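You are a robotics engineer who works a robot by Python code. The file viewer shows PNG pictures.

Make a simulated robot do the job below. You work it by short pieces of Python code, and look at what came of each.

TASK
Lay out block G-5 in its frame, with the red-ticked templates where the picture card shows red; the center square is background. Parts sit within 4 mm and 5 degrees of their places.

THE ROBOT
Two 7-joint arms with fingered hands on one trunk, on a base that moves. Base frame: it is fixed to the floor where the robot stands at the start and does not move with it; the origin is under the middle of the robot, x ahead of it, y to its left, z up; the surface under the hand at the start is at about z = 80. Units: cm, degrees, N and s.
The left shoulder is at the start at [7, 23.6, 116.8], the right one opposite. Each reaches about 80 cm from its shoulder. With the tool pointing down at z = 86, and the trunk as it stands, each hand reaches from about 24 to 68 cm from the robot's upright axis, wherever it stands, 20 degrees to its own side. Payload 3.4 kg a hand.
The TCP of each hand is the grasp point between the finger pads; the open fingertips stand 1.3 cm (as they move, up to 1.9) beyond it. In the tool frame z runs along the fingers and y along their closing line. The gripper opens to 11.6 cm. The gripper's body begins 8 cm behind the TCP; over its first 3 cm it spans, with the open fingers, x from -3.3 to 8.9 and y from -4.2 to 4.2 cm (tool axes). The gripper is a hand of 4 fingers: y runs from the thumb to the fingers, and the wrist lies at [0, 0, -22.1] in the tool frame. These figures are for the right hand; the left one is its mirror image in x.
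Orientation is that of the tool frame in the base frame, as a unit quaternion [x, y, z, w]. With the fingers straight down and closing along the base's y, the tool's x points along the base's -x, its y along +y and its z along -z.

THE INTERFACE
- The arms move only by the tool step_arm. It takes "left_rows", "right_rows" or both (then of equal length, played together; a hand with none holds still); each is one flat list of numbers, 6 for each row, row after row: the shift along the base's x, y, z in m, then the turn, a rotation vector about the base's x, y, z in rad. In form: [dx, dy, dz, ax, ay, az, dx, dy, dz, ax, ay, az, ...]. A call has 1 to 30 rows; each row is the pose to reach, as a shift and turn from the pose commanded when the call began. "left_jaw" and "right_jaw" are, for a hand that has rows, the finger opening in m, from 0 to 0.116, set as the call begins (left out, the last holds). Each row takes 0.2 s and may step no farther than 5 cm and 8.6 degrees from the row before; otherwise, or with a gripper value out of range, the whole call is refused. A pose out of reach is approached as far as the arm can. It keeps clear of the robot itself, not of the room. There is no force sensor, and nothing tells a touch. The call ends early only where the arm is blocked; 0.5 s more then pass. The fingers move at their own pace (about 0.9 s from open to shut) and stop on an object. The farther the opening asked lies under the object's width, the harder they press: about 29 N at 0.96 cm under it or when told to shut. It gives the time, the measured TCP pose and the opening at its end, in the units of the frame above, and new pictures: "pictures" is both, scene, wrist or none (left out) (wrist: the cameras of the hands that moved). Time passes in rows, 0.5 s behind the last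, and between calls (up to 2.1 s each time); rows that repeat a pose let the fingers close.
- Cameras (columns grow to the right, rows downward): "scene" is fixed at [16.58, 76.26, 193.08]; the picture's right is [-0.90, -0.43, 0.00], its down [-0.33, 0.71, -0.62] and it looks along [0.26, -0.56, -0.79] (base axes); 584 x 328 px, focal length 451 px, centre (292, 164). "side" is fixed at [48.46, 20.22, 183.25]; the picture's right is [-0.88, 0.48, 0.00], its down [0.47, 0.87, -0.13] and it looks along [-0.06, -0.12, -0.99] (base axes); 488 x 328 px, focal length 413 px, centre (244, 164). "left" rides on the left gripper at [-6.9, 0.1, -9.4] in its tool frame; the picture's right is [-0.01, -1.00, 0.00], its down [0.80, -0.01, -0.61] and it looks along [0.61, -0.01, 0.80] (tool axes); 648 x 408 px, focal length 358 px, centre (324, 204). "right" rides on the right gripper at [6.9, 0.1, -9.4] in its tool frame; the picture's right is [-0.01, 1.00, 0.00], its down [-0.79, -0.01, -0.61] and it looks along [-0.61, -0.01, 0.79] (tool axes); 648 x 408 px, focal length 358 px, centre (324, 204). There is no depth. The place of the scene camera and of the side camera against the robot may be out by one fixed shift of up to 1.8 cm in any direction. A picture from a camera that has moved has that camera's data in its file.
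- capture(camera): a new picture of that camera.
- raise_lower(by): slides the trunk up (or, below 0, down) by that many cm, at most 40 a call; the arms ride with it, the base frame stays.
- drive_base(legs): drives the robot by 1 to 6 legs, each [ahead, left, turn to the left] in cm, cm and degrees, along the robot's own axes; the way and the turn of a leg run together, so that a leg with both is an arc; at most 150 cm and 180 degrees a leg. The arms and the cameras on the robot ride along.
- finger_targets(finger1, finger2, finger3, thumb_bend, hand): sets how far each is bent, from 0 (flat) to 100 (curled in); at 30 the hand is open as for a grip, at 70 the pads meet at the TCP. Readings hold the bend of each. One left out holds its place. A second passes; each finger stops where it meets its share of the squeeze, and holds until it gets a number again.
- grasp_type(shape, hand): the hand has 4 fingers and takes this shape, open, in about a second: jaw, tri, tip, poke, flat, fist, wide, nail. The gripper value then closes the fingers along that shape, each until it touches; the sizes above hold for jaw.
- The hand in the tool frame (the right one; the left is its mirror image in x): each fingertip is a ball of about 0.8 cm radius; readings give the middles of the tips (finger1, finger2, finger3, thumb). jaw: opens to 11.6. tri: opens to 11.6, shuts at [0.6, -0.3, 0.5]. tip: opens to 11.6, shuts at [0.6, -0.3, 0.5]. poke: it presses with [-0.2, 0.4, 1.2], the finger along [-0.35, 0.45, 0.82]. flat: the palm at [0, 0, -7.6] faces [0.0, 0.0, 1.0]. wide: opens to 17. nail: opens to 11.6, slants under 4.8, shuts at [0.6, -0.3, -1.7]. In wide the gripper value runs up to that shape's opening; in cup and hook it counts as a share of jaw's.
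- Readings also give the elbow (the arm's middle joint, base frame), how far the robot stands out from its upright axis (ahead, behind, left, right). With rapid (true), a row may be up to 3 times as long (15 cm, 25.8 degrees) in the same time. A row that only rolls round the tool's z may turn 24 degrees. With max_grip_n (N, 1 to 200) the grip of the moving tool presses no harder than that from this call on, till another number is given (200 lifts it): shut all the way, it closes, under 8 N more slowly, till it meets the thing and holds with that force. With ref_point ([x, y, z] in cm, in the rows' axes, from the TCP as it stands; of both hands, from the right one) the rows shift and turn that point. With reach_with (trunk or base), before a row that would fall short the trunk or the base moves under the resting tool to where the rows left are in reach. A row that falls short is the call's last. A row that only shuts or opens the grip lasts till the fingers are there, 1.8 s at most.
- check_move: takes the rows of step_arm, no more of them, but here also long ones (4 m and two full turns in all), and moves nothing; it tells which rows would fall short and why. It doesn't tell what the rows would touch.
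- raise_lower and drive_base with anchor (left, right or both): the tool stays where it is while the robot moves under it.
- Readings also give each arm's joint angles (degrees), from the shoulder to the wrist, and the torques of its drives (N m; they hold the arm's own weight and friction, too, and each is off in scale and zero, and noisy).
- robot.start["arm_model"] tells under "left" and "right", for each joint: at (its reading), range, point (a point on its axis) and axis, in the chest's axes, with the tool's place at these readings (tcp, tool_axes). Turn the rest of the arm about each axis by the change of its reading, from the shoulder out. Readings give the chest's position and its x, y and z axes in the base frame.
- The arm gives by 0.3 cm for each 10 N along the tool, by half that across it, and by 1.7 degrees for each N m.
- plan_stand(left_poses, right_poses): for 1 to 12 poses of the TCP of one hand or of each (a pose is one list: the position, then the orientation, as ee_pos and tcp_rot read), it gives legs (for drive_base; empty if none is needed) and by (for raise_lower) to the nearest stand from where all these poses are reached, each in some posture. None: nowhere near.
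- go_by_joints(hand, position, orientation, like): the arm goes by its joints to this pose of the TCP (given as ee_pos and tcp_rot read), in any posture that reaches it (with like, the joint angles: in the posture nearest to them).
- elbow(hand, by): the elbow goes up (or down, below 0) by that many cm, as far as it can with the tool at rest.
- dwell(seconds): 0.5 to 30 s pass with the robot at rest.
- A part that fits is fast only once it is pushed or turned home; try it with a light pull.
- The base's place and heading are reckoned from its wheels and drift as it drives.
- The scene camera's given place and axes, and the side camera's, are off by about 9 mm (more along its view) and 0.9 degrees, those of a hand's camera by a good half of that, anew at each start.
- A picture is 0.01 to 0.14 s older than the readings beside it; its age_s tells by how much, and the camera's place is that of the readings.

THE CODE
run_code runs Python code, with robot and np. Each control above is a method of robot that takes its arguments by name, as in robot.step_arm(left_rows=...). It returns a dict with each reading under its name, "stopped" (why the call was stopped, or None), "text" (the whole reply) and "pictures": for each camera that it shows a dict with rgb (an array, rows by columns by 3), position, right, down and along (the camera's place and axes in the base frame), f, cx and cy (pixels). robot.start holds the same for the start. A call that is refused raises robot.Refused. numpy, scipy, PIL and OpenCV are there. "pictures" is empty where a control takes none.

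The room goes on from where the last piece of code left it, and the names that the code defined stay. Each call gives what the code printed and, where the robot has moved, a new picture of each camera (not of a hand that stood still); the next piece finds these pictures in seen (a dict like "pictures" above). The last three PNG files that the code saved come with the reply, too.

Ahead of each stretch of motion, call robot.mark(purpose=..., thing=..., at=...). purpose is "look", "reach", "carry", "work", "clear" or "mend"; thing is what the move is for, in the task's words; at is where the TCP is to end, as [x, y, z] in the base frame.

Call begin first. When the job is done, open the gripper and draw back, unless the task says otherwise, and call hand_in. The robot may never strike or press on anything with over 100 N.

Request:
begin()

```text
The code runs in /workdir/runs/start0.
t: 0.0
left_ee_pos: [36.29, 19.41, 103.48]
left_tcp_rot: [0.0, 1.0, 0.0, -0.001]
left_opening: 11.57
left_shape: jaw
left_bend: [30.0, 30.0, 30.0, 30.0]
left_fingertips: [[-1.86, 6.63, 0.45], [1.94, 6.64, 0.59], [1.92, -6.61, 0.55], [-1.91, -6.59, 0.54]]
left_joint angles: [77.7, 56.7, -58.6, 127.9, -82.3, 110.7, -19.2]
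left_joint torques: [8.1, 1.12, 3.82, -0.3, 0.02, 0.01, 0.03]
left_elbow: [24.05, 45.02, 114.57]
right_ee_pos: [41.56, -13.28, 104.04]
right_tcp_rot: [0.0, 1.0, 0.0, -0.001]
right_opening: 11.61
right_shape: jaw
right_bend: [30.0, 30.0, 30.0, 30.0]
right_fingertips: [[1.89, 6.66, 0.57], [-1.84, 6.53, 0.52], [-1.89, -6.59, 0.5], [1.94, -6.61, 0.59]]
right_joint angles: [77.6, 38.1, -58.9, 112.7, -90.4, 115.2, 161.8]
right_joint torques: [10.44, 0.06, 4.17, -0.17, 0.16, 0.03, 0.01]
right_elbow: [29.67, -38.47, 113.51]
trunk travel left (down, up): [-67.5, 26.5]
robot x, y, heading: [0.02, -0.13, 0.1]
stands out: [45.9, 26.3, 52.2, 45.7]
chest position: [0.27, -0.04, 116.84]
chest axes: [[1.0, 0.0, -0.0026], [0.0, 1.0, -0.0003], [0.0026, 0.0003, 1.0]]
at 0 s; pictures: scene, right, left, side
```

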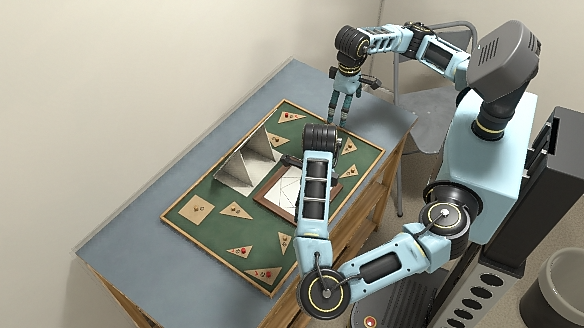

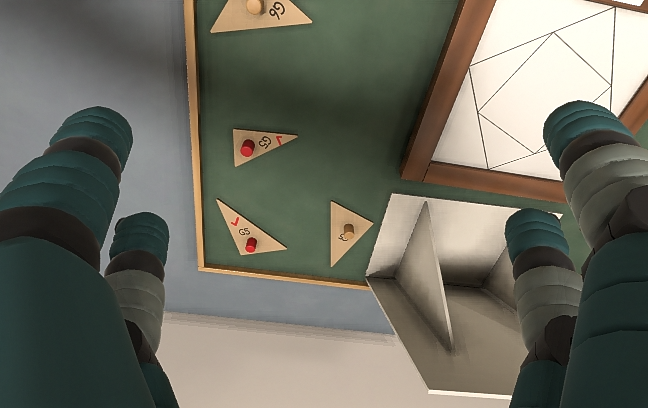

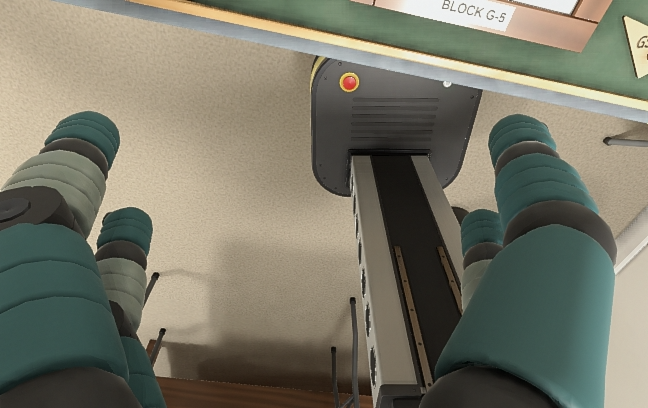

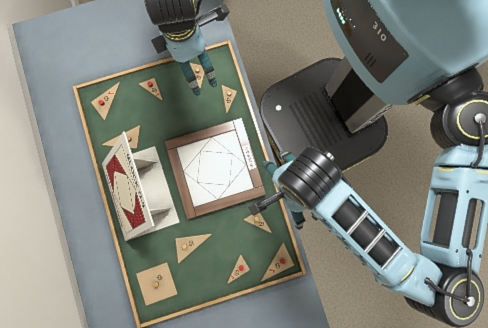

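```python
import numpy as np, cv2
from PIL import Image
S=robot.start
print(S.keys())
for k,p in S['pictures'].items():
    print(k,{a:(np.round(b,4).tolist() if a!='rgb' else b.shape) for a,b in p.items() if not isinstance(b,str)})
def crop(p,box,s,name):
    im=Image.fromarray(np.asarray(p['rgb'] if isinstance(p,dict) else p).astype(np.uint8)).crop(box)
    im=im.resize((int(im.width*s),int(im.height*s)),Image.BICUBIC); im.save(name); return im
P=S['pictures']
crop(P['side'],(60,30,320,328),4,'side.png')
crop(P['scene'],(150,90,400,310),5,'scene.png')
crop(P['right'],(0,0,648,408),2,'right.png')
print(S['arm_model'])
```

```text
dict_keys(['stopped', 'text', 't', 'left_ee_pos', 'left_tcp_rot', 'left_opening', 'left_shape', 'left_bend', 'left_fingertips', 'left_joint angles', 'left_joint torques', 'left_elbow', 'right_ee_pos', 'right_tcp_rot', 'right_opening', 'right_shape', 'right_bend', 'right_fingertips', 'right_joint angles', 'right_joint torques', 'right_elbow', 'trunk travel left (down, up)', 'robot x, y, heading', 'stands out', 'chest position', 'chest axes', 'pictures', 'arm_model'])
scene {'position': [16.58, 76.26, 193.08], 'right': [-0.9049, -0.4256, 0.0], 'down': [-0.3345, 0.7112, -0.6183], 'along': [0.2631, -0.5595, -0.7859], 'f': 450.6, 'cx': 292.0, 'cy': 164.0, 'age_s': 0.074, 'rgb': (328, 584, 3)}
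right {'position': [34.52, -13.33, 113.39], 'right': [0.01, 1.0, -0.0008], 'down': [0.795, -0.0075, 0.6065], 'along': [0.6065, -0.0067, -0.795], 'f': 358.0, 'cx': 324.0, 'cy': 204.0, 'age_s': 0.042, 'rgb': (408, 648, 3)}
left {'position': [43.13, 19.6, 112.96], 'right': [0.0082, -1.0, 0.0008], 'down': [-0.7923, -0.006, 0.61], 'along': [-0.61, -0.0056, -0.7923], 'f': 358.0, 'cx': 324.0, 'cy': 204.0, 'age_s': 0.039, 'rgb': (408, 648, 3)}
side {'position': [48.46, 20.22, 183.25], 'right': [-0.8785, 0.4777, 0.0], 'down': [0.4735, 0.8709, -0.1315], 'along': [-0.0628, -0.1155, -0.9913], 'f': 412.6, 'cx': 244.0, 'cy': 164.0, 'age_s': 0.068, 'rgb': (328, 488, 3)}
{'left': {'at': [77.66, 56.71, -58.59, 127.92, -82.3, 110.67, -19.23], 'range': [[-66.0, 170.0], [-23.0, 147.0], [-147.0, 147.0], [2.0, 144.0], [-164.0, 164.0], [-115.0, 115.0], [-172.0, 172.0]], 'point': [[6.7, 16.88, 0.03], [6.7, 23.57, 0.03], [11.1, 30.43, -0.92], [23.68, 45.1, -2.1], [29.3, 37.58, 1.71], [35.64, 19.35, 9.01], [35.67, 19.35, 3.51]], 'axis': [[0.0, -1.0, -0.0003], [0.2112, -0.0003, 0.9774], [-0.5364, -0.836, 0.1157], [0.2455, -0.2857, -0.9263], [-0.3073, 0.8834, -0.3539], [0.944, 0.3299, 0.0039], [-0.004, -0.0003, 1.0]], 'slides': [False, False, False, False, False, False, False], 'tcp': [35.73, 19.36, -13.13], 'tool_axes': [[-1.0, -0.0005, -0.004], [-0.0005, 1.0, 0.0003], [0.004, 0.0003, -1.0]]}, 'right': {'at': [77.59, 38.11, -58.92, 112.69, -90.44, 115.16, 161.79], 'range': [[-66.0, 170.0], [-23.0, 147.0], [-147.0, 147.0], [2.0, 144.0], [-164.0, 164.0], [-115.0, 115.0], [-172.0, 172.0]], 'point': [[6.7, -16.95, 0.02], [6.7, -23.64, 0.02], [13.0, -28.71, -1.35], [29.52, -38.59, -3.43], [34.98, -31.13, 0.7], [40.78, -13.38, 9.51], [40.8, -13.38, 4.01]], 'axis': [[0.0, -1.0, -0.0003], [-0.2124, 0.0003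, -0.9772], [0.7689, -0.6171, -0.1673], [-0.1294, -0.4065, 0.9045], [0.2811, 0.8597, 0.4266], [-0.9499, 0.3126, -0.004], [0.0043, 0.0003, -1.0]], 'slides': [False, False, False, False, False, False, False], 'tcp': [40.87, -13.38, -12.63], 'tool_axes': [[-1.0, 0.0001, -0.0043], [0.0001, 1.0, 0.0003], [0.0043, 0.0003, -1.0]]}}
at 0 s; pictures: side.png, scene.png, right.png
```

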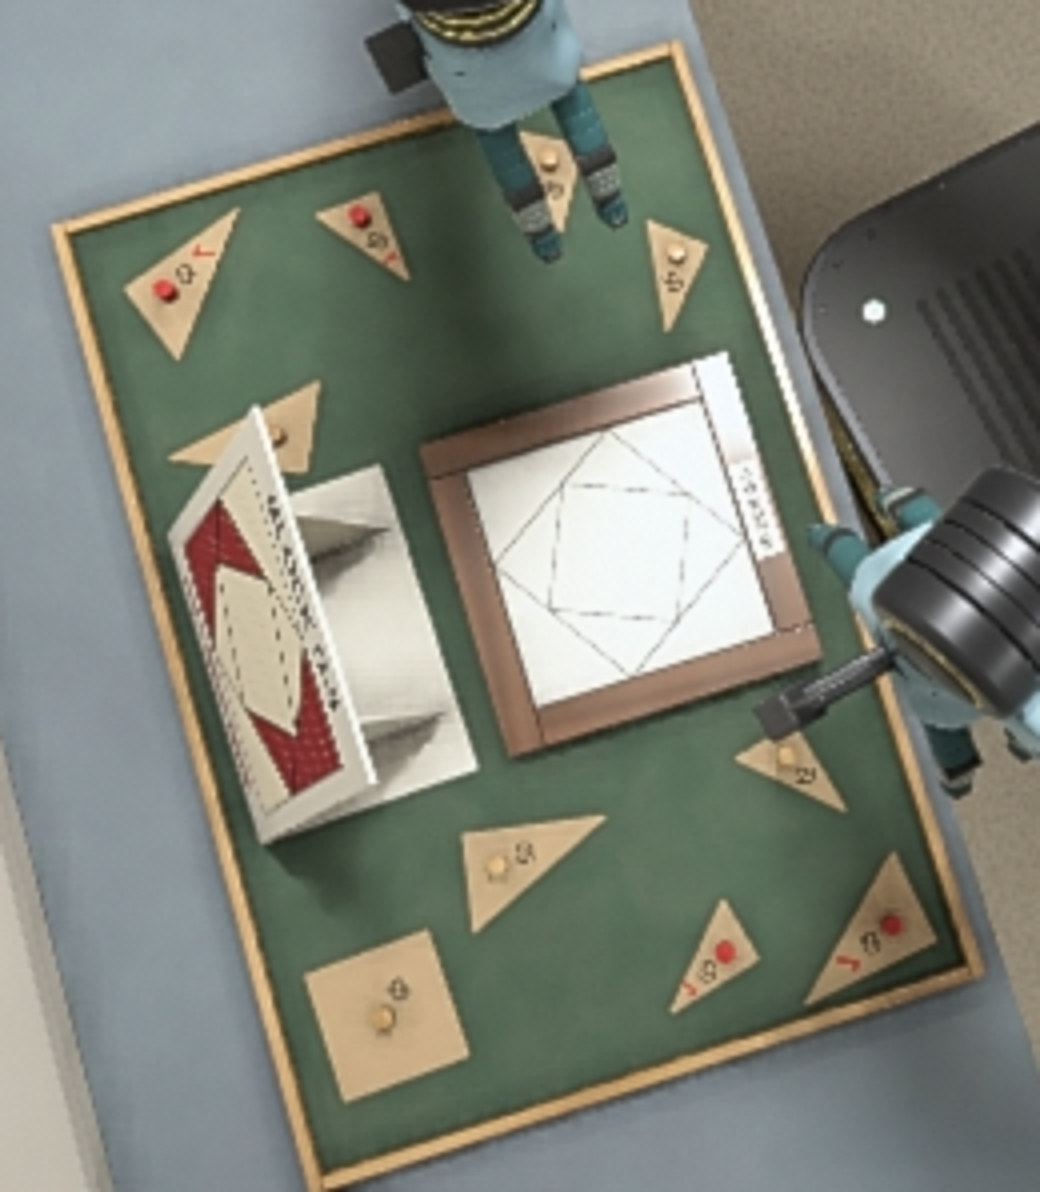

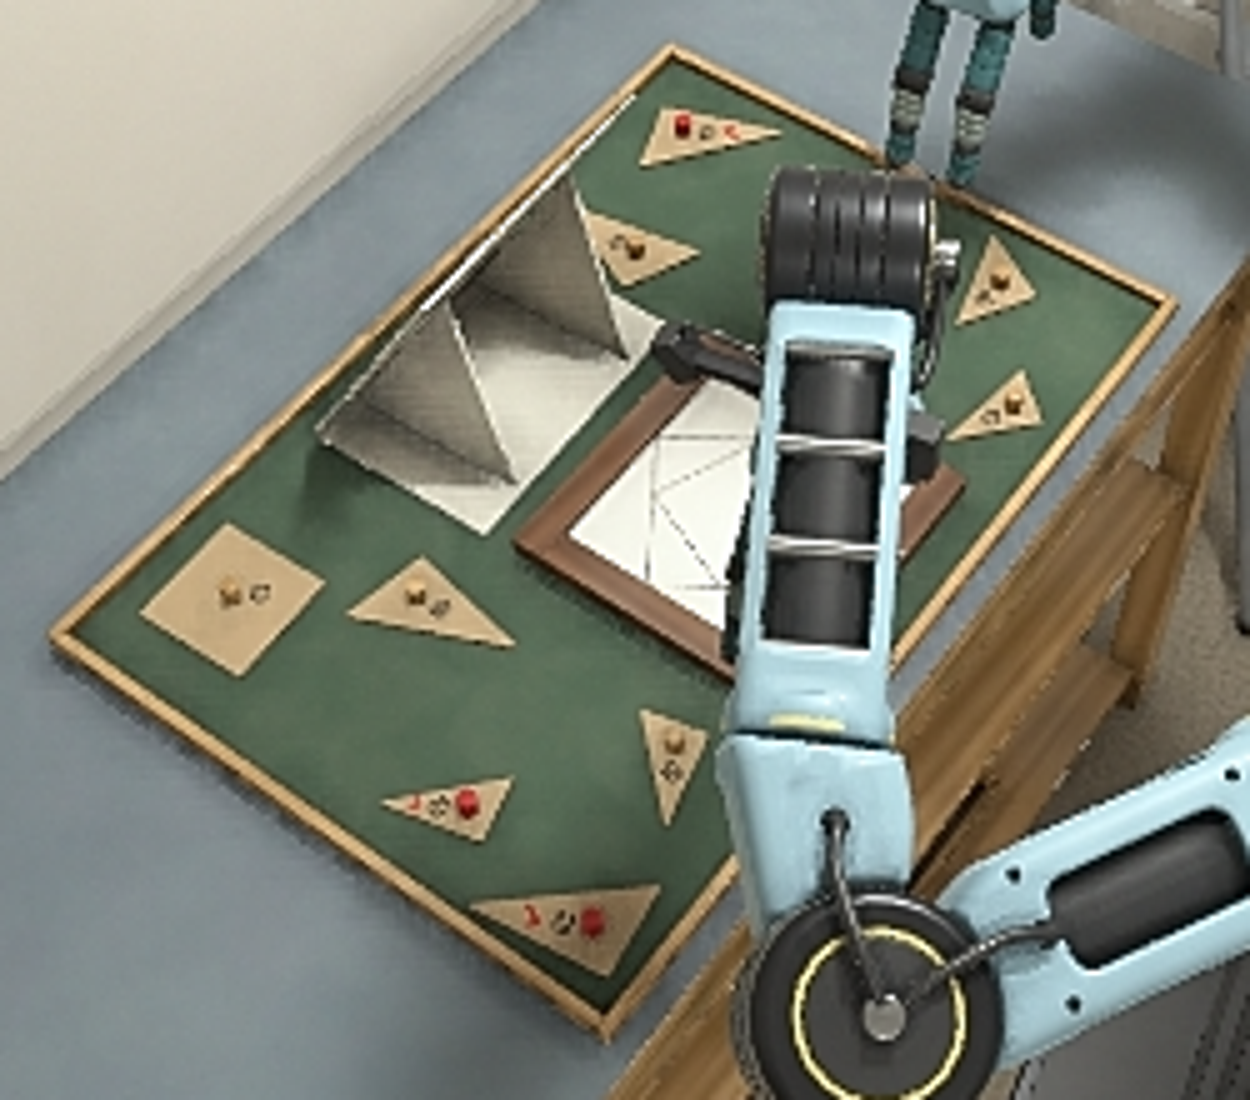

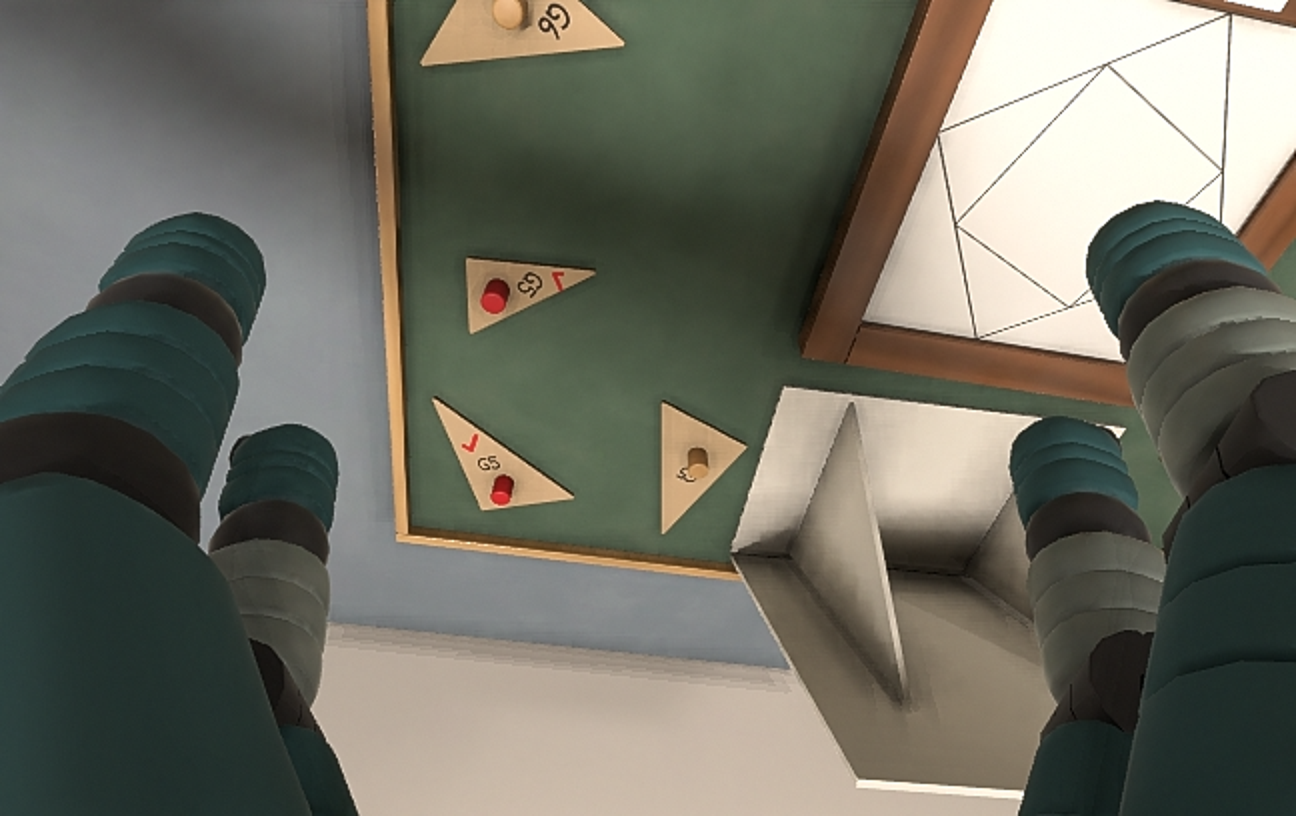

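```python
def avg(cam,n=8):
    ps=[robot.capture(camera=cam)['pictures'][cam] for _ in range(n)]
    p=dict(ps[-1]); p['rgb']=np.mean([np.asarray(q['rgb'],float) for q in ps],0); 
    return p
side0=avg('side',10); scene0=avg('scene',8); right0=avg('right',4); left0=avg('left',3)
def ray(p,u,v):
    d=np.array(p['along'])+(u-p['cx'])/p['f']*np.array(p['right'])+(v-p['cy'])/p['f']*np.array(p['down'])
    return np.array(p['position'],float),d
def hit(p,u,v,z):
    o,d=ray(p,u,v); return o+d*(z-o[2])/d[2]
def proj(p,X):
    X=np.asarray(X,float)-np.array(p['position'])
    w=X@np.array(p['along'])
    return np.stack([p['cx']+p['f']*(X@np.array(p['right']))/w,p['cy']+p['f']*(X@np.array(p['down']))/w],-1)
def ortho(p,z,x0,x1,y0,y1,s,name=None,grid=0):
    # up = +x, left=+y
    xs=x1-(np.arange(int((x1-x0)*s))+.5)/s; ys=y1-(np.arange(int((y1-y0)*s))+.5)/s
    XX,YY=np.meshgrid(xs,ys,indexing='ij')
    uv=proj(p,np.stack([XX,YY,np.full_like(XX,z)],-1)).astype(np.float32)-0.5
    im=cv2.remap(np.asarray(p['rgb'],np.float32),uv[...,0],uv[...,1],cv2.INTER_CUBIC)
    im=np.clip(im,0,255).astype(np.uint8).copy()
    if grid:
        for x in np.arange(np.ceil(x0/grid)*grid,x1,grid):
            r=int((x1-x)*s); cv2.line(im,(0,r),(12,r),(0,0,255),1); cv2.putText(im,'%g'%x,(14,r+4),0,0.45,(0,0,255),1)
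        for y in np.arange(np.ceil(y0/grid)*grid,y1,grid):
            c=int((y1-y)*s); cv2.line(im,(c,0),(c,12),(0,0,255),1); cv2.putText(im,'%g'%y,(c-10,26),0,0.45,(0,0,255),1)
    if name: Image.fromarray(im).save(name)
    return im
ortho(side0,80.5,20,80,-35,45,16,'o_side.png',5)
crop(np.clip(side0['rgb'],0,255),(95,125,165,245),10,'card.png')
ortho(right0,80.5,20,80,-35,45,16,'o_right.png',5)
```

```text
at 0 s; pictures: o_side.png, card.png, o_right.png
```

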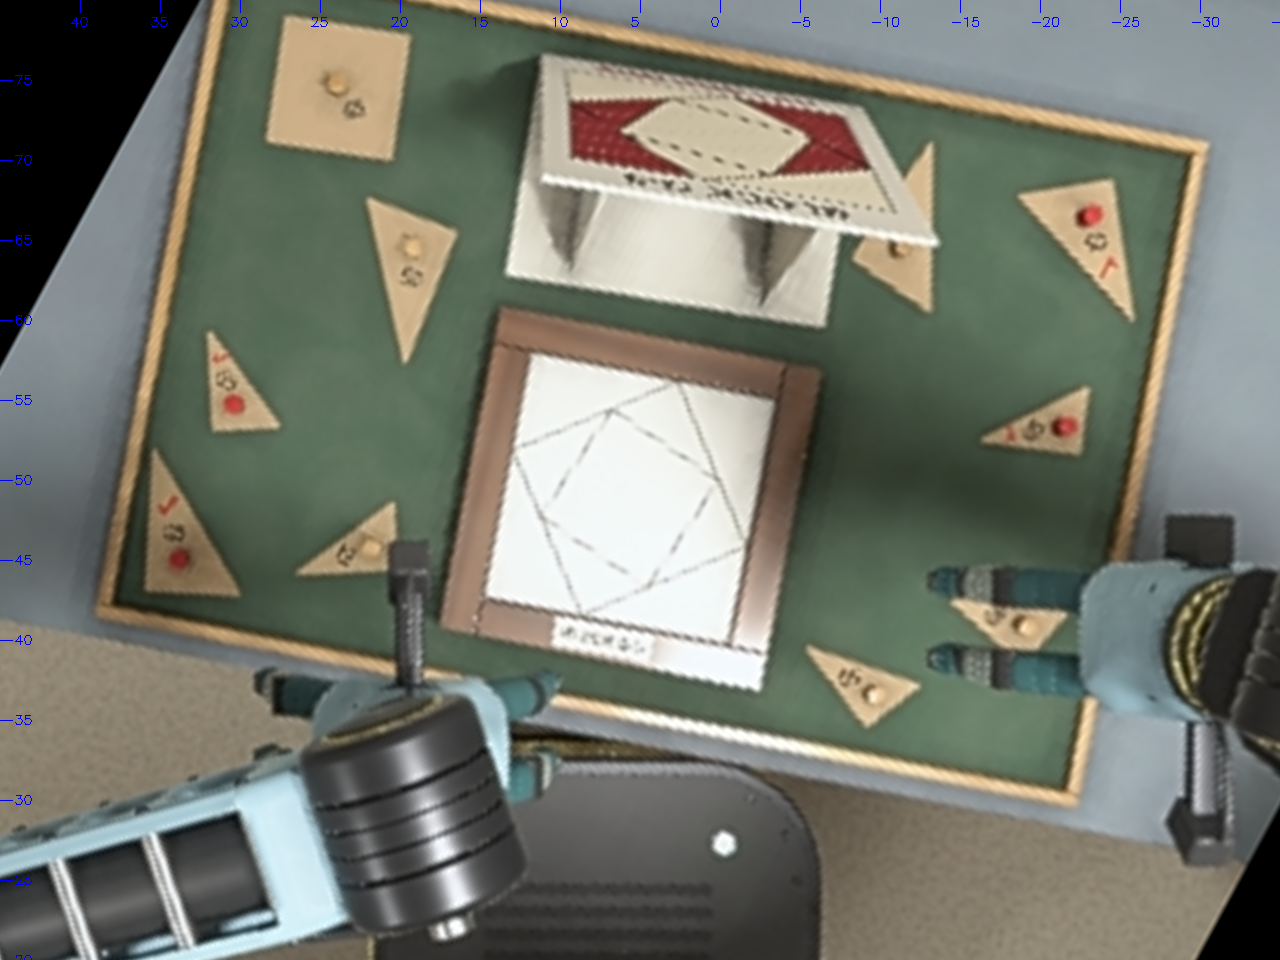

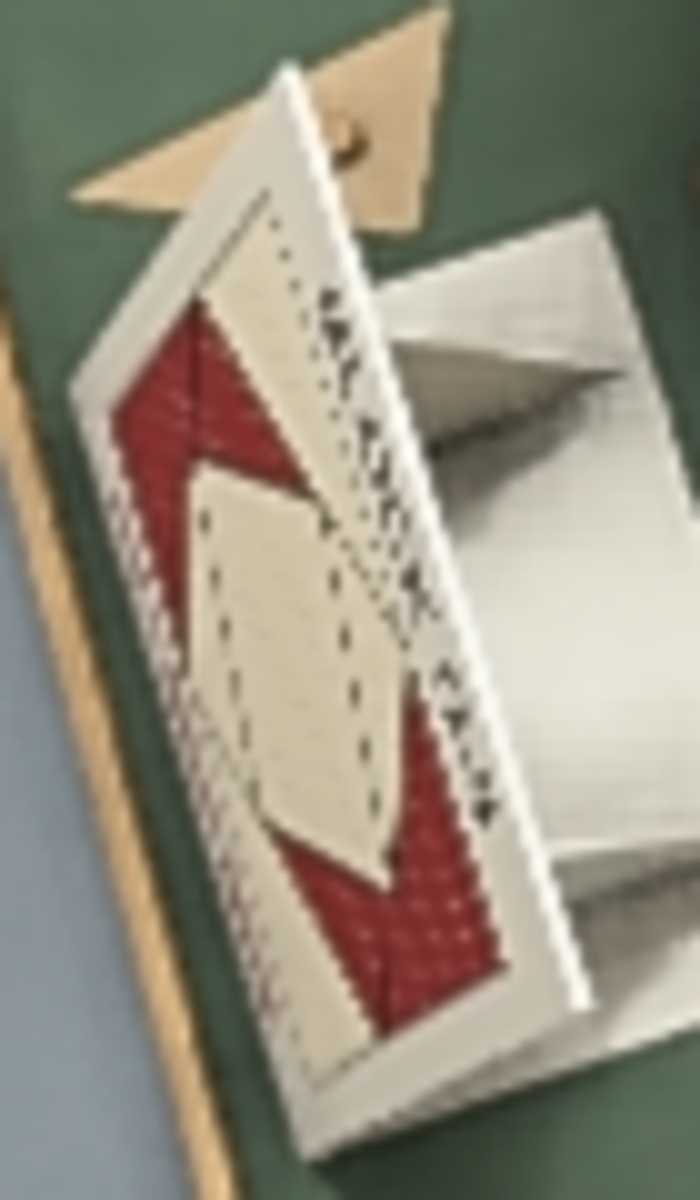

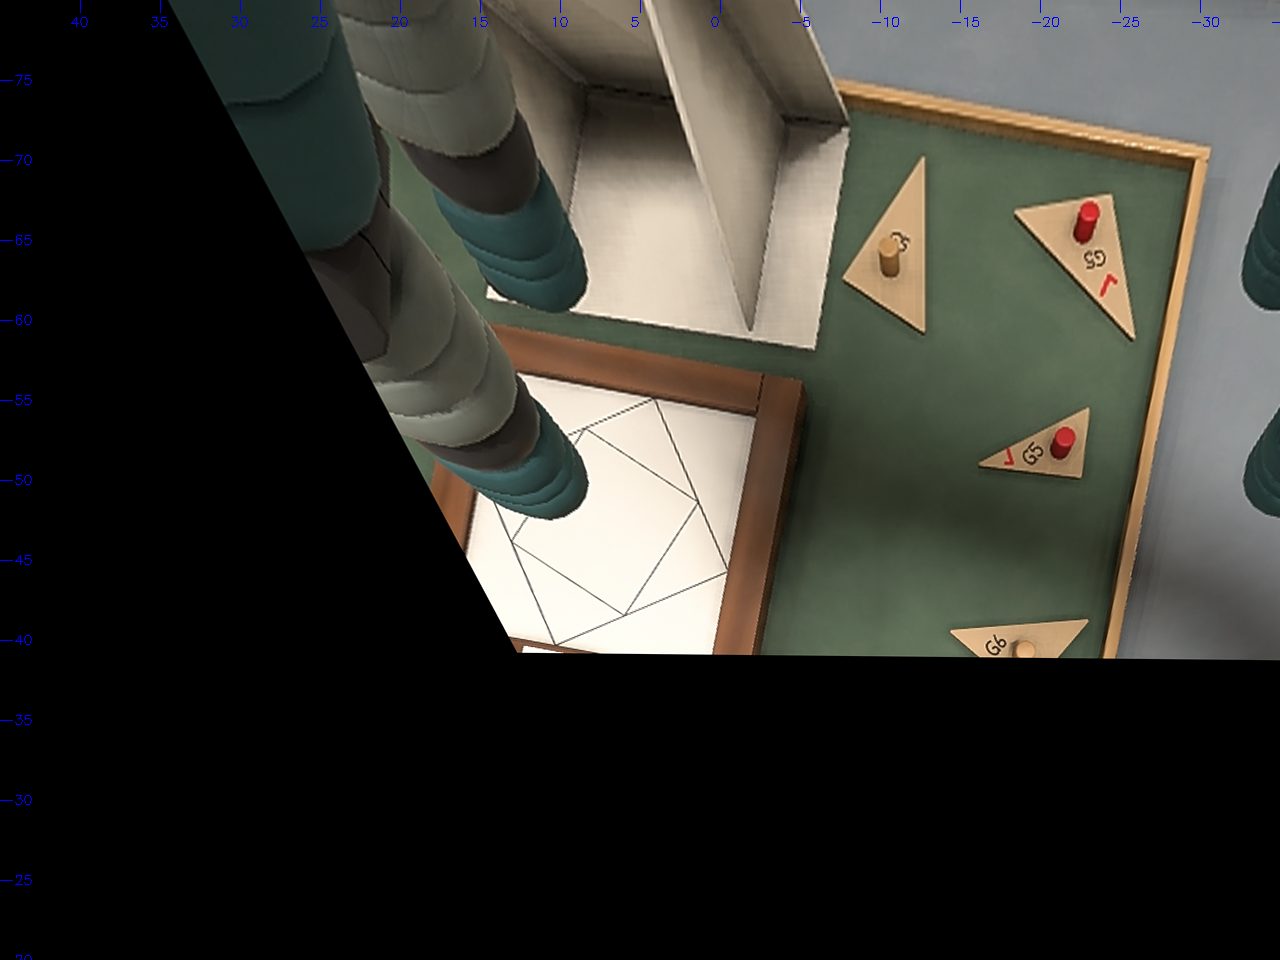

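```python
src=np.float32([[286,66],[582,1008],[310,1162],[72,392]])/10+np.float32([95,125])-0.5
dst=np.float32([[50,50],[850,50],[850,950],[50,950]])
H=cv2.getPerspectiveTransform(src,dst)
im=cv2.warpPerspective(np.float32(side0['rgb']),H,(900,1000),flags=cv2.INTER_CUBIC)
Image.fromarray(np.clip(im,0,255).astype(np.uint8)).save('cardflat.png')
ortho(scene0,80.5,20,80,-35,45,16,'o_scene.png',5)
ortho(left0,80.5,20,50,-20,45,20,'o_left.png',5)
```

```text
at 0 s; pictures: cardflat.png, o_scene.png, o_left.png
```

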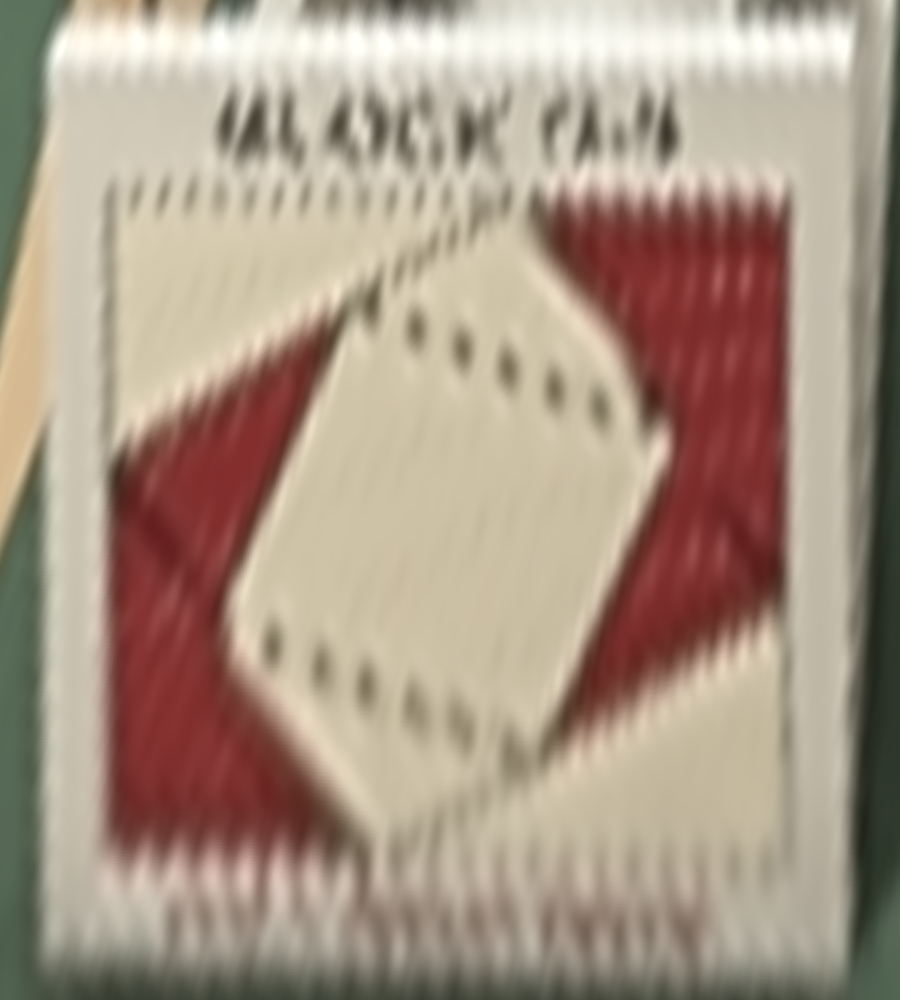

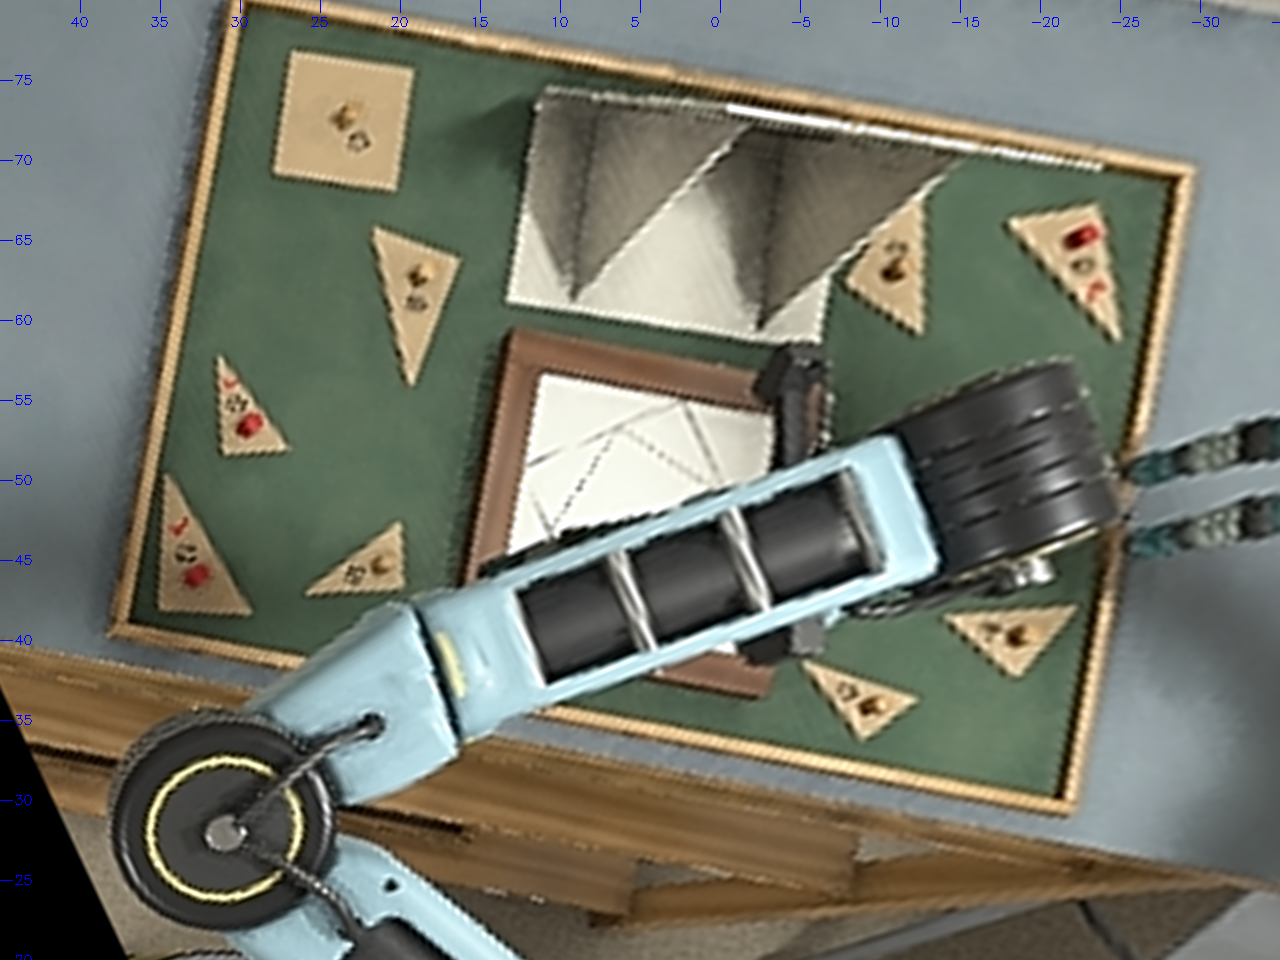

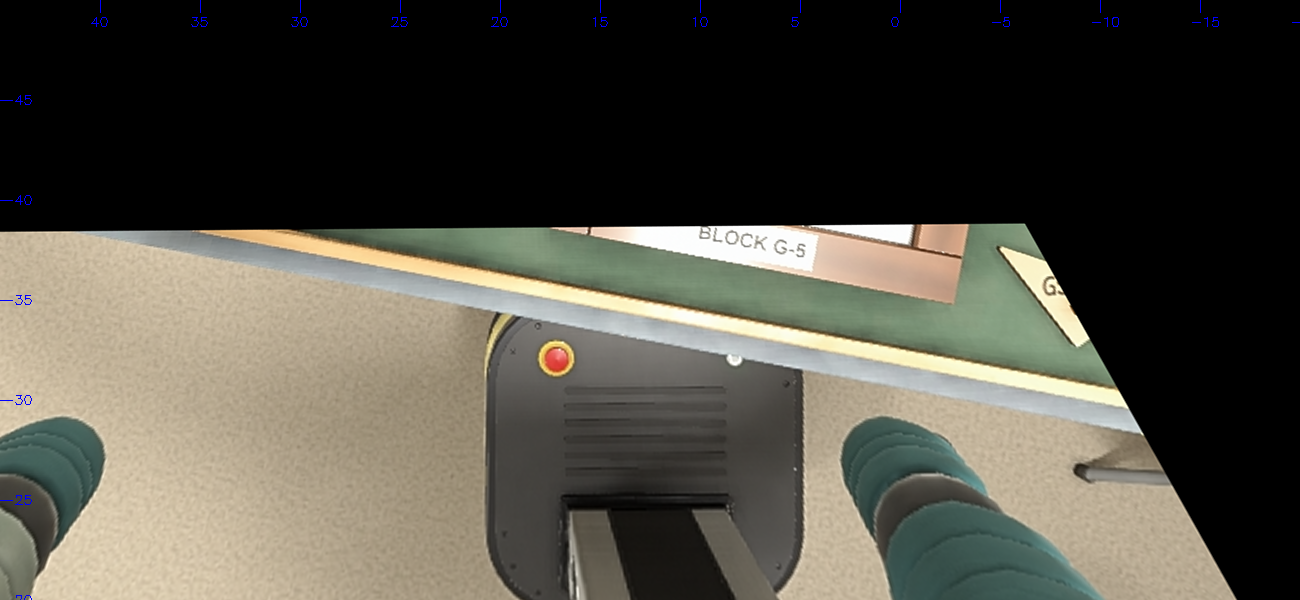

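```python
def cropg(p,box,s,name,step=10):
    a=np.clip(np.asarray(p['rgb'],float),0,255).astype(np.uint8)
    im=np.array(Image.fromarray(a).crop(box).resize((int((box[2]-box[0])*s),int((box[3]-box[1])*s)),Image.BICUBIC))
    for u in range(int(np.ceil(box[0]/step)*step),box[2],step):
        c=int((u-box[0])*s); cv2.line(im,(c,0),(c,8),(0,0,255),1); cv2.putText(im,str(u),(c-12,20),0,0.4,(0,0,255),1)
    for v in range(int(np.ceil(box[1]/step)*step),box[3],step):
        r=int((v-box[1])*s); cv2.line(im,(0,r),(8,r),(0,0,255),1); cv2.putText(im,str(v),(10,r+4),0,0.4,(0,0,255),1)
    Image.fromarray(im).save(name); return im
cropg(right0,(380,0,648,230),5,'a.png',20)
cropg(right0,(180,110,400,300),6,'b.png',20)
cropg(left0,(300,0,648,210),4,'c.png',20)
```

```text
at 0 s; pictures: a.png, b.png, c.png
```

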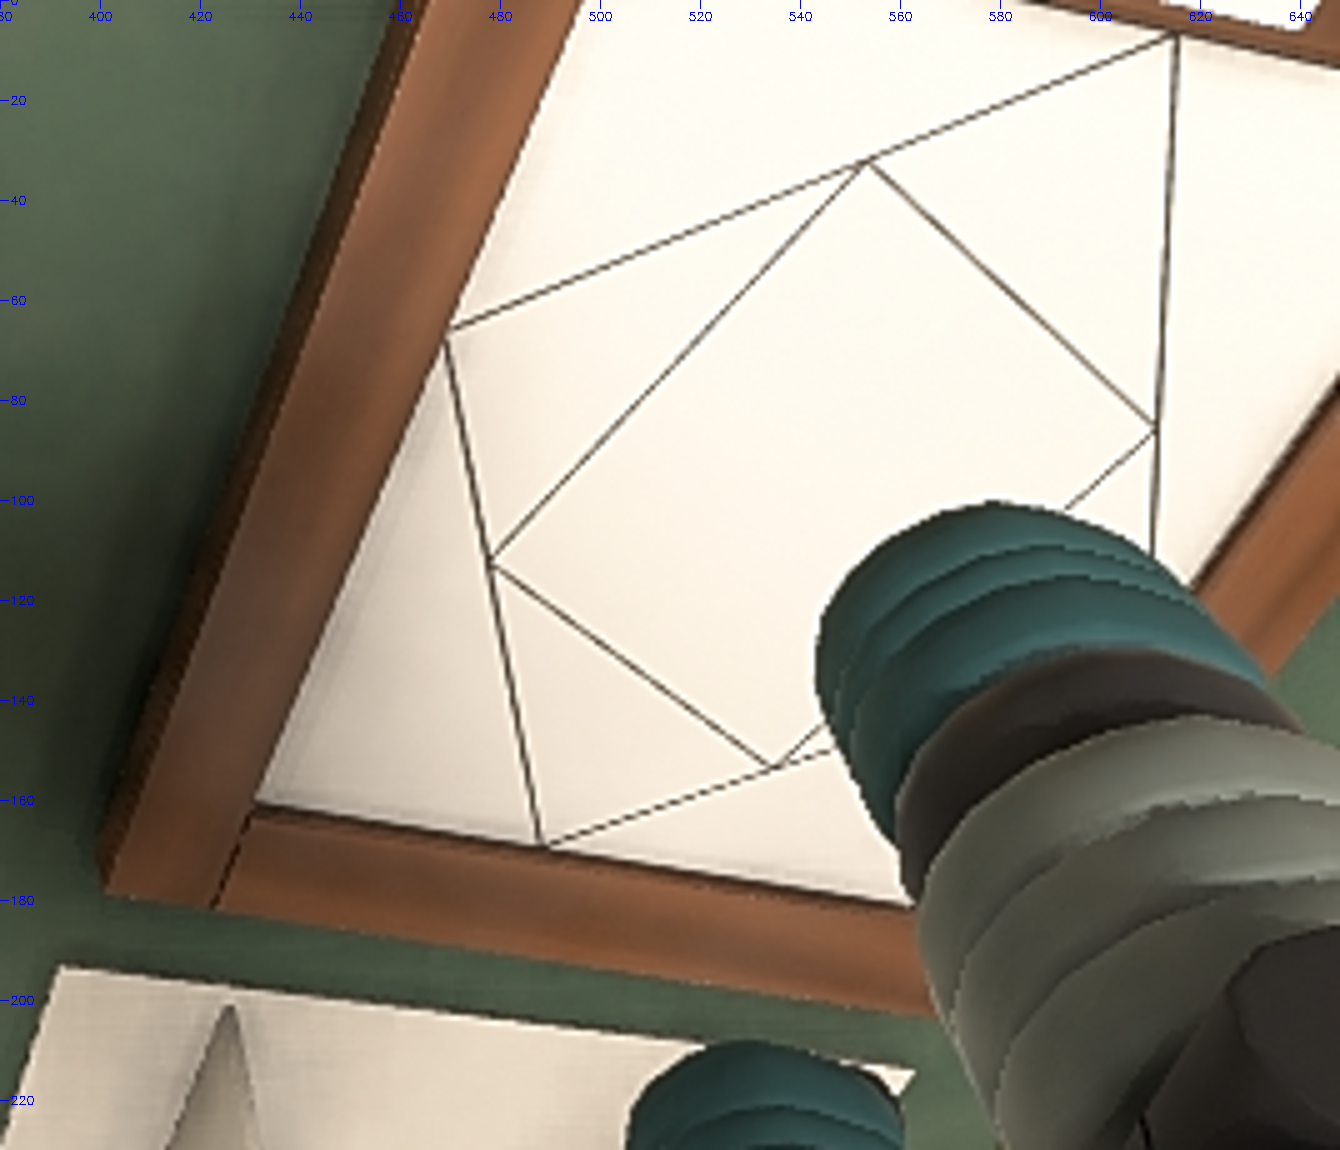

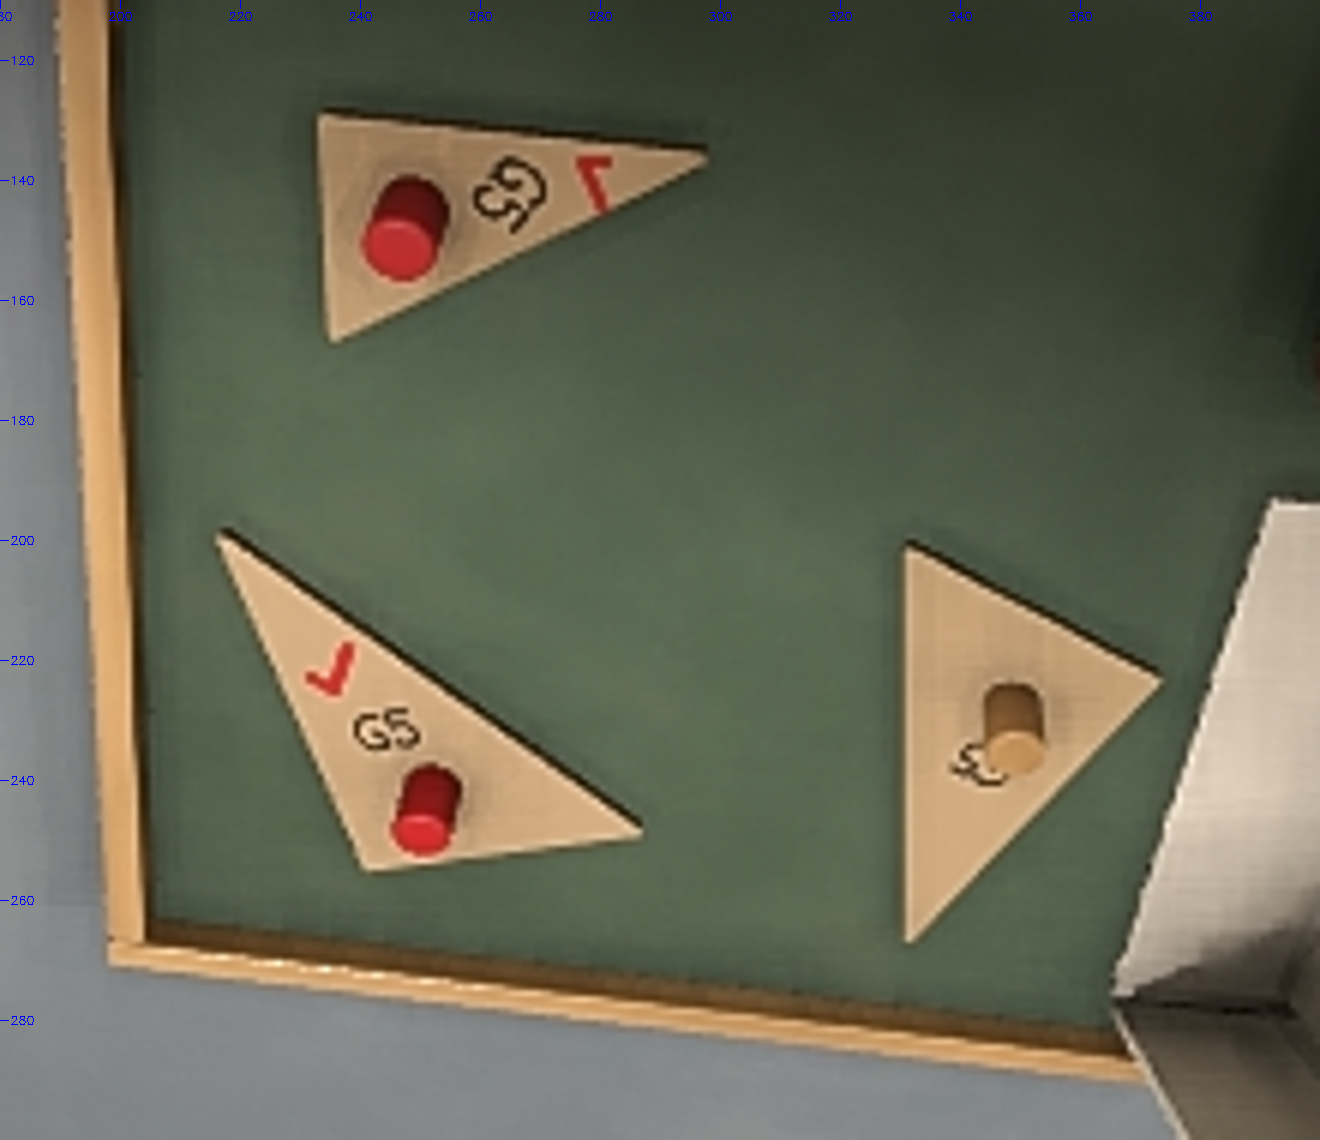

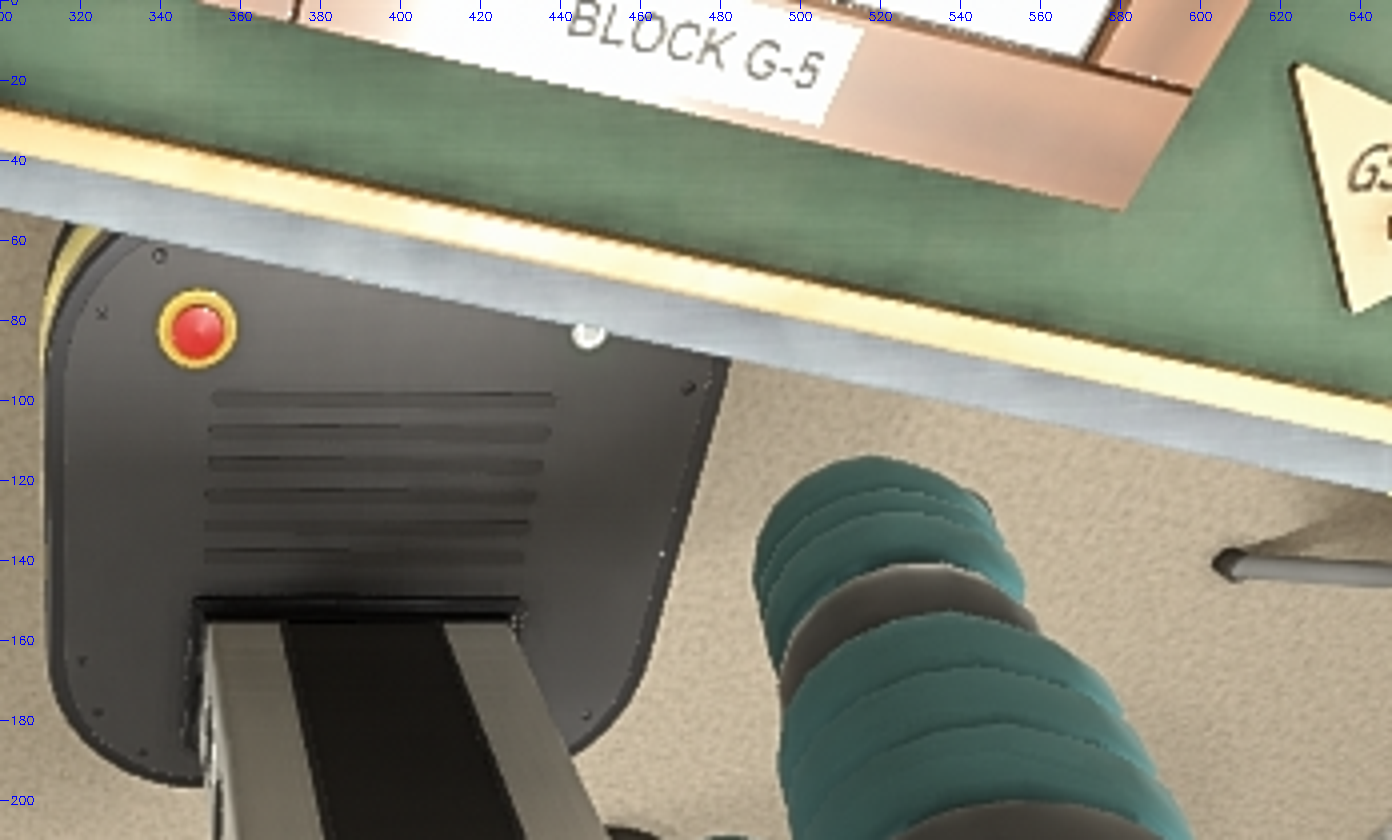

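```python
from scipy.optimize import least_squares
from scipy.spatial.transform import Rotation as Ro
def fo(p,c,r): return proj(p,[80-r/16,45-c/16,80.5])
obs={'side':{},'scene':{},'right':{},'left':{}}
obs['right']={'H0':(233.2,129.0),'H1':(298,135.8),'H2':(235.2,167.2),'G1':(216,199.7),'G0':(240.8,255.2),'G2':(287.5,248.7),
 'F2':(331,200.8),'F0':(374.2,223.8),'F1':(331,267.5),'Hk':(246.7,151.3),'Gk':(250.2,249),'Fk':(349.2,235.3),'tFR':(198.2,270.5),
 'mN':(615.4,7.2),'mR':(468.6,66.4),'mF':(488.4,169.4),'iNR':(553.6,32),'iFR':(478.4,112.6),'iFL':(534.6,153.4),'iNL':(611.4,85.8),
 'fFR':(401.4,178.4),'cNR':(392,193.2),'cNL':(563,214.2),'cTR':(428.5,391.5),'I1':(312.5,22),'I2':(210.5,33)}
obs['left']={'fNR':(581,52.7),'J1':(624,15.7),'J0':(638,78.5)}
sd={'H0':(1082,455),'H1':(979,442),'H2':(1089,385),'G1':(1134,324),'G0':(1113,179),'G2':(1017,194),'F2':(932,314),'F0':(851,259),'F1':(933,140),
'Hk':(1066,427),'Gk':(1092,216),'tFR':(1209,143),'mN':(581,614),'mR':(746,547),'mF':(679,382),'mL':(513,449),'iNR':(648,587),'iFR':(718,482),'iFL':(612,409),'iNL':(541,515),
'fFR':(821,369),'fNR':(761,691),'fFL':(499,307),'fNL':(440,627),'cNR':(826,327),'cNL':(505,275),'cTR':(938,243),'cTL':(542,180),'J1':(805,645),'J0':(867,728),'J2':(921,685),'Jk':(875,693),
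'A0':(283,15),'A1':(411,34),'A2':(393,161),'A3':(266,143),'Ak':(337,82),'B0':(458,231),'B1':(404,366),'B2':(366,196),'Bk':(412,246),
'C0':(213,432),'C1':(207,329),'C2':(281,428),'Ck':(234,405),'D0':(145,592),'D1':(154,447),'D2':(241,597),'Dk':(179,559),'E1':(295,574),'E2':(395,500),'Ek':(371,548),
'tNL':(96,615),'tNR':(1077,806),'I1':(948,600),'Ik':(1026,625)}
sc={'G1':(1122,344),'G0':(1099,203),'G2':(1005,219),'F2':(922,336),'F0':(845,283),'Gk':(1090,233),'tFR':(1196,166),'mF':(686,402),'iFL':(620,427),'fFL':(512,328),'fNR':(767,697),
'cNL':(506,301),'J1':(802,659),'J0':(862,741),'J2':(919,699),'A0':(291,51),'A1':(415,68),'A2':(397,192),'A3':(273,174),'B0':(461,259),'B1':(412,389),'B2':(372,225),
'C0':(223,455),'C1':(218,353),'C2':(290,450),'Ck':(254,422),'D0':(158,610),'D1':(166,471),'D2':(253,614),'Dk':(200,574),'E0':(404,591),'E1':(303,594),'E2':(402,520),'tNL':(108,633),'tNR':(1074,814),'I1':(943,617),'I2':(1077,604),'I0':(1018,678),'cTR':(1102,168)}
obs['side']={k:tuple(fo(side0,*v)) for k,v in sd.items()}
obs['scene']={k:tuple(fo(scene0,*v)) for k,v in sc.items()}
cams0={'side':side0,'scene':scene0,'right':right0,'left':left0}
def adj(p,d):
    q=dict(p); R=Ro.from_rotvec(np.radians(d[3:6])).as_matrix()
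    q['position']=np.array(p['position'])+d[:3]
    for k in('right','down','along'): q[k]=R@np.array(p[k])
    return q
names=sorted({k for o in obs.values() for k in o})
def grp(n):
    if n[0] in 'ABCDEFGHIJ': return 'knob' if n[1]=='k' else 'piece'
    if n[0] in 'mi': return 'paper'
    if n[0]=='f': return 'frame'
    if n[0]=='t': return 'tray'
    if n[:2]=='cN': return 'cb'
    return 'ct'
G=['piece','knob','paper','frame','tray','cb','ct']
z0=[80.5,82,81,82,81.5,80.5,100]
x0=[]
for n in names:
    for c in obs:
        if n in obs[c]: x0+=list(hit(cams0[c],*obs[c][n],z0[G.index(grp(n))])[:2]); break
x0=np.r_[np.zeros(24),z0,x0]
cn=list(cams0)
def res(x):
    r=[]
    for i,c in enumerate(cn):
        d=x[6*i:6*i+6]; q=adj(cams0[c],d)
        s=(1.2,0.6) if i<2 else (0.3,0.3)
        r+=list(d[:3]/s[0])+list(d[3:]/s[1])
        for n,uv in obs[c].items():
            j=names.index(n); X=np.r_[x[31+2*j:33+2*j],x[24+G.index(grp(n))]]
            r+=list((proj(q,X)-uv)/0.5)
    return np.array(r)
sol=least_squares(res,x0,loss='soft_l1'); x=sol.x
print(np.sqrt(np.mean(sol.fun**2)))
for i,c in enumerate(cn): print(c,np.round(x[6*i:6*i+6],2))
print(dict(zip(G,np.round(x[24:31],2))))
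PT={n:np.r_[x[31+2*j:33+2*j],x[24+G.index(grp(n))]] for j,n in enumerate(names)}
for n in names: print(n,np.round(PT[n],2))
camA={c:adj(cams0[c],x[6*i:6*i+6]) for i,c in enumerate(cn)}
```

```text
0.42186925287642185
side [-0.98  0.32 -0.64 -0.2   0.72  0.32]
scene [-1.21  0.65  2.33  0.13  0.07  0.04]
right [ 0.21  0.18 -0.59  0.21  0.04 -0.21]
left [-0.07 -0.3   0.38 -0.29  0.07 -0.02]
{'piece': np.float64(81.45), 'knob': np.float64(82.74), 'paper': np.float64(82.4), 'frame': np.float64(82.61), 'tray': np.float64(81.75), 'cb': np.float64(81.46), 'ct': np.float64(101.27)}
A0 [76.17 27.28 81.45]
A1 [75.08 19.44 81.45]
A2 [67.29 20.52 81.45]
A3 [68.37 28.33 81.45]
Ak [71.81 23.93 82.74]
B0 [63.03 16.49 81.45]
B1 [54.76 19.71 81.45]
B2 [65.15 22.14 81.45]
Bk [61.92 19.33 82.74]
C0 [50.63 31.49 81.45]
C1 [56.99 31.86 81.45]
C2 [50.91 27.29 81.45]
Ck [52.25 30.08 82.74]
D0 [40.79 35.61 81.45]
D1 [49.66 35.1  81.45]
D2 [40.53 29.67 81.45]
Dk [42.84 33.4  82.74]
E0 [42.04 20.07 81.45]
E1 [41.89 26.42 81.45]
E2 [46.51 20.25 81.45]
Ek [43.59 21.71 82.74]
F0 [61.53 -7.66 81.45]
F1 [ 68.79 -12.63  81.45]
F2 [ 58.16 -12.62  81.45]
Fk [ 62.12 -10.58  82.74]
G0 [ 66.43 -23.76  81.45]
G1 [ 57.76 -25.13  81.45]
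G2 [ 65.43 -17.9   81.45]
Gk [ 64.06 -22.04  82.74]
H0 [ 49.53 -21.89  81.45]
H1 [ 50.32 -15.76  81.45]
H2 [ 53.75 -22.38  81.45]
Hk [ 51.22 -20.6   82.74]
I0 [ 36.56 -18.65  81.45]
I1 [ 40.44 -14.03  81.45]
I2 [ 41.13 -22.3   81.45]
Ik [ 39.12 -18.19  82.74]
J0 [32.64 -8.92 81.45]
J1 [37.65 -5.04 81.45]
J2 [ 35.25 -12.29  81.45]
Jk [34.93 -9.03 82.74]
cNL [60.44 13.55 81.46]
cNR [57.25 -6.06 81.46]
cTL [ 62.54  13.15 101.27]
cTR [ 59.52  -6.4  101.27]
fFL [58.25 13.99 82.61]
fFR [54.61 -5.55 82.61]
fNL [38.8  17.49 82.61]
fNR [35.09 -2.04 82.61]
iFL [52.08  7.05 82.4 ]
iFR [47.81  0.58 82.4 ]
iNL [45.58 11.37 82.4 ]
iNR [41.24  4.83 82.4 ]
mF [53.79  3.04 82.4 ]
mL [49.66 13.1  82.4 ]
mN [39.58  8.85 82.4 ]
mR [43.77 -1.22 82.4 ]
tFR [ 68.71 -29.48  81.75]
tNL [39.35 38.69 81.75]
tNR [ 27.91 -21.86  81.75]
at 0 s; pictures: none, as the robot has not moved
```

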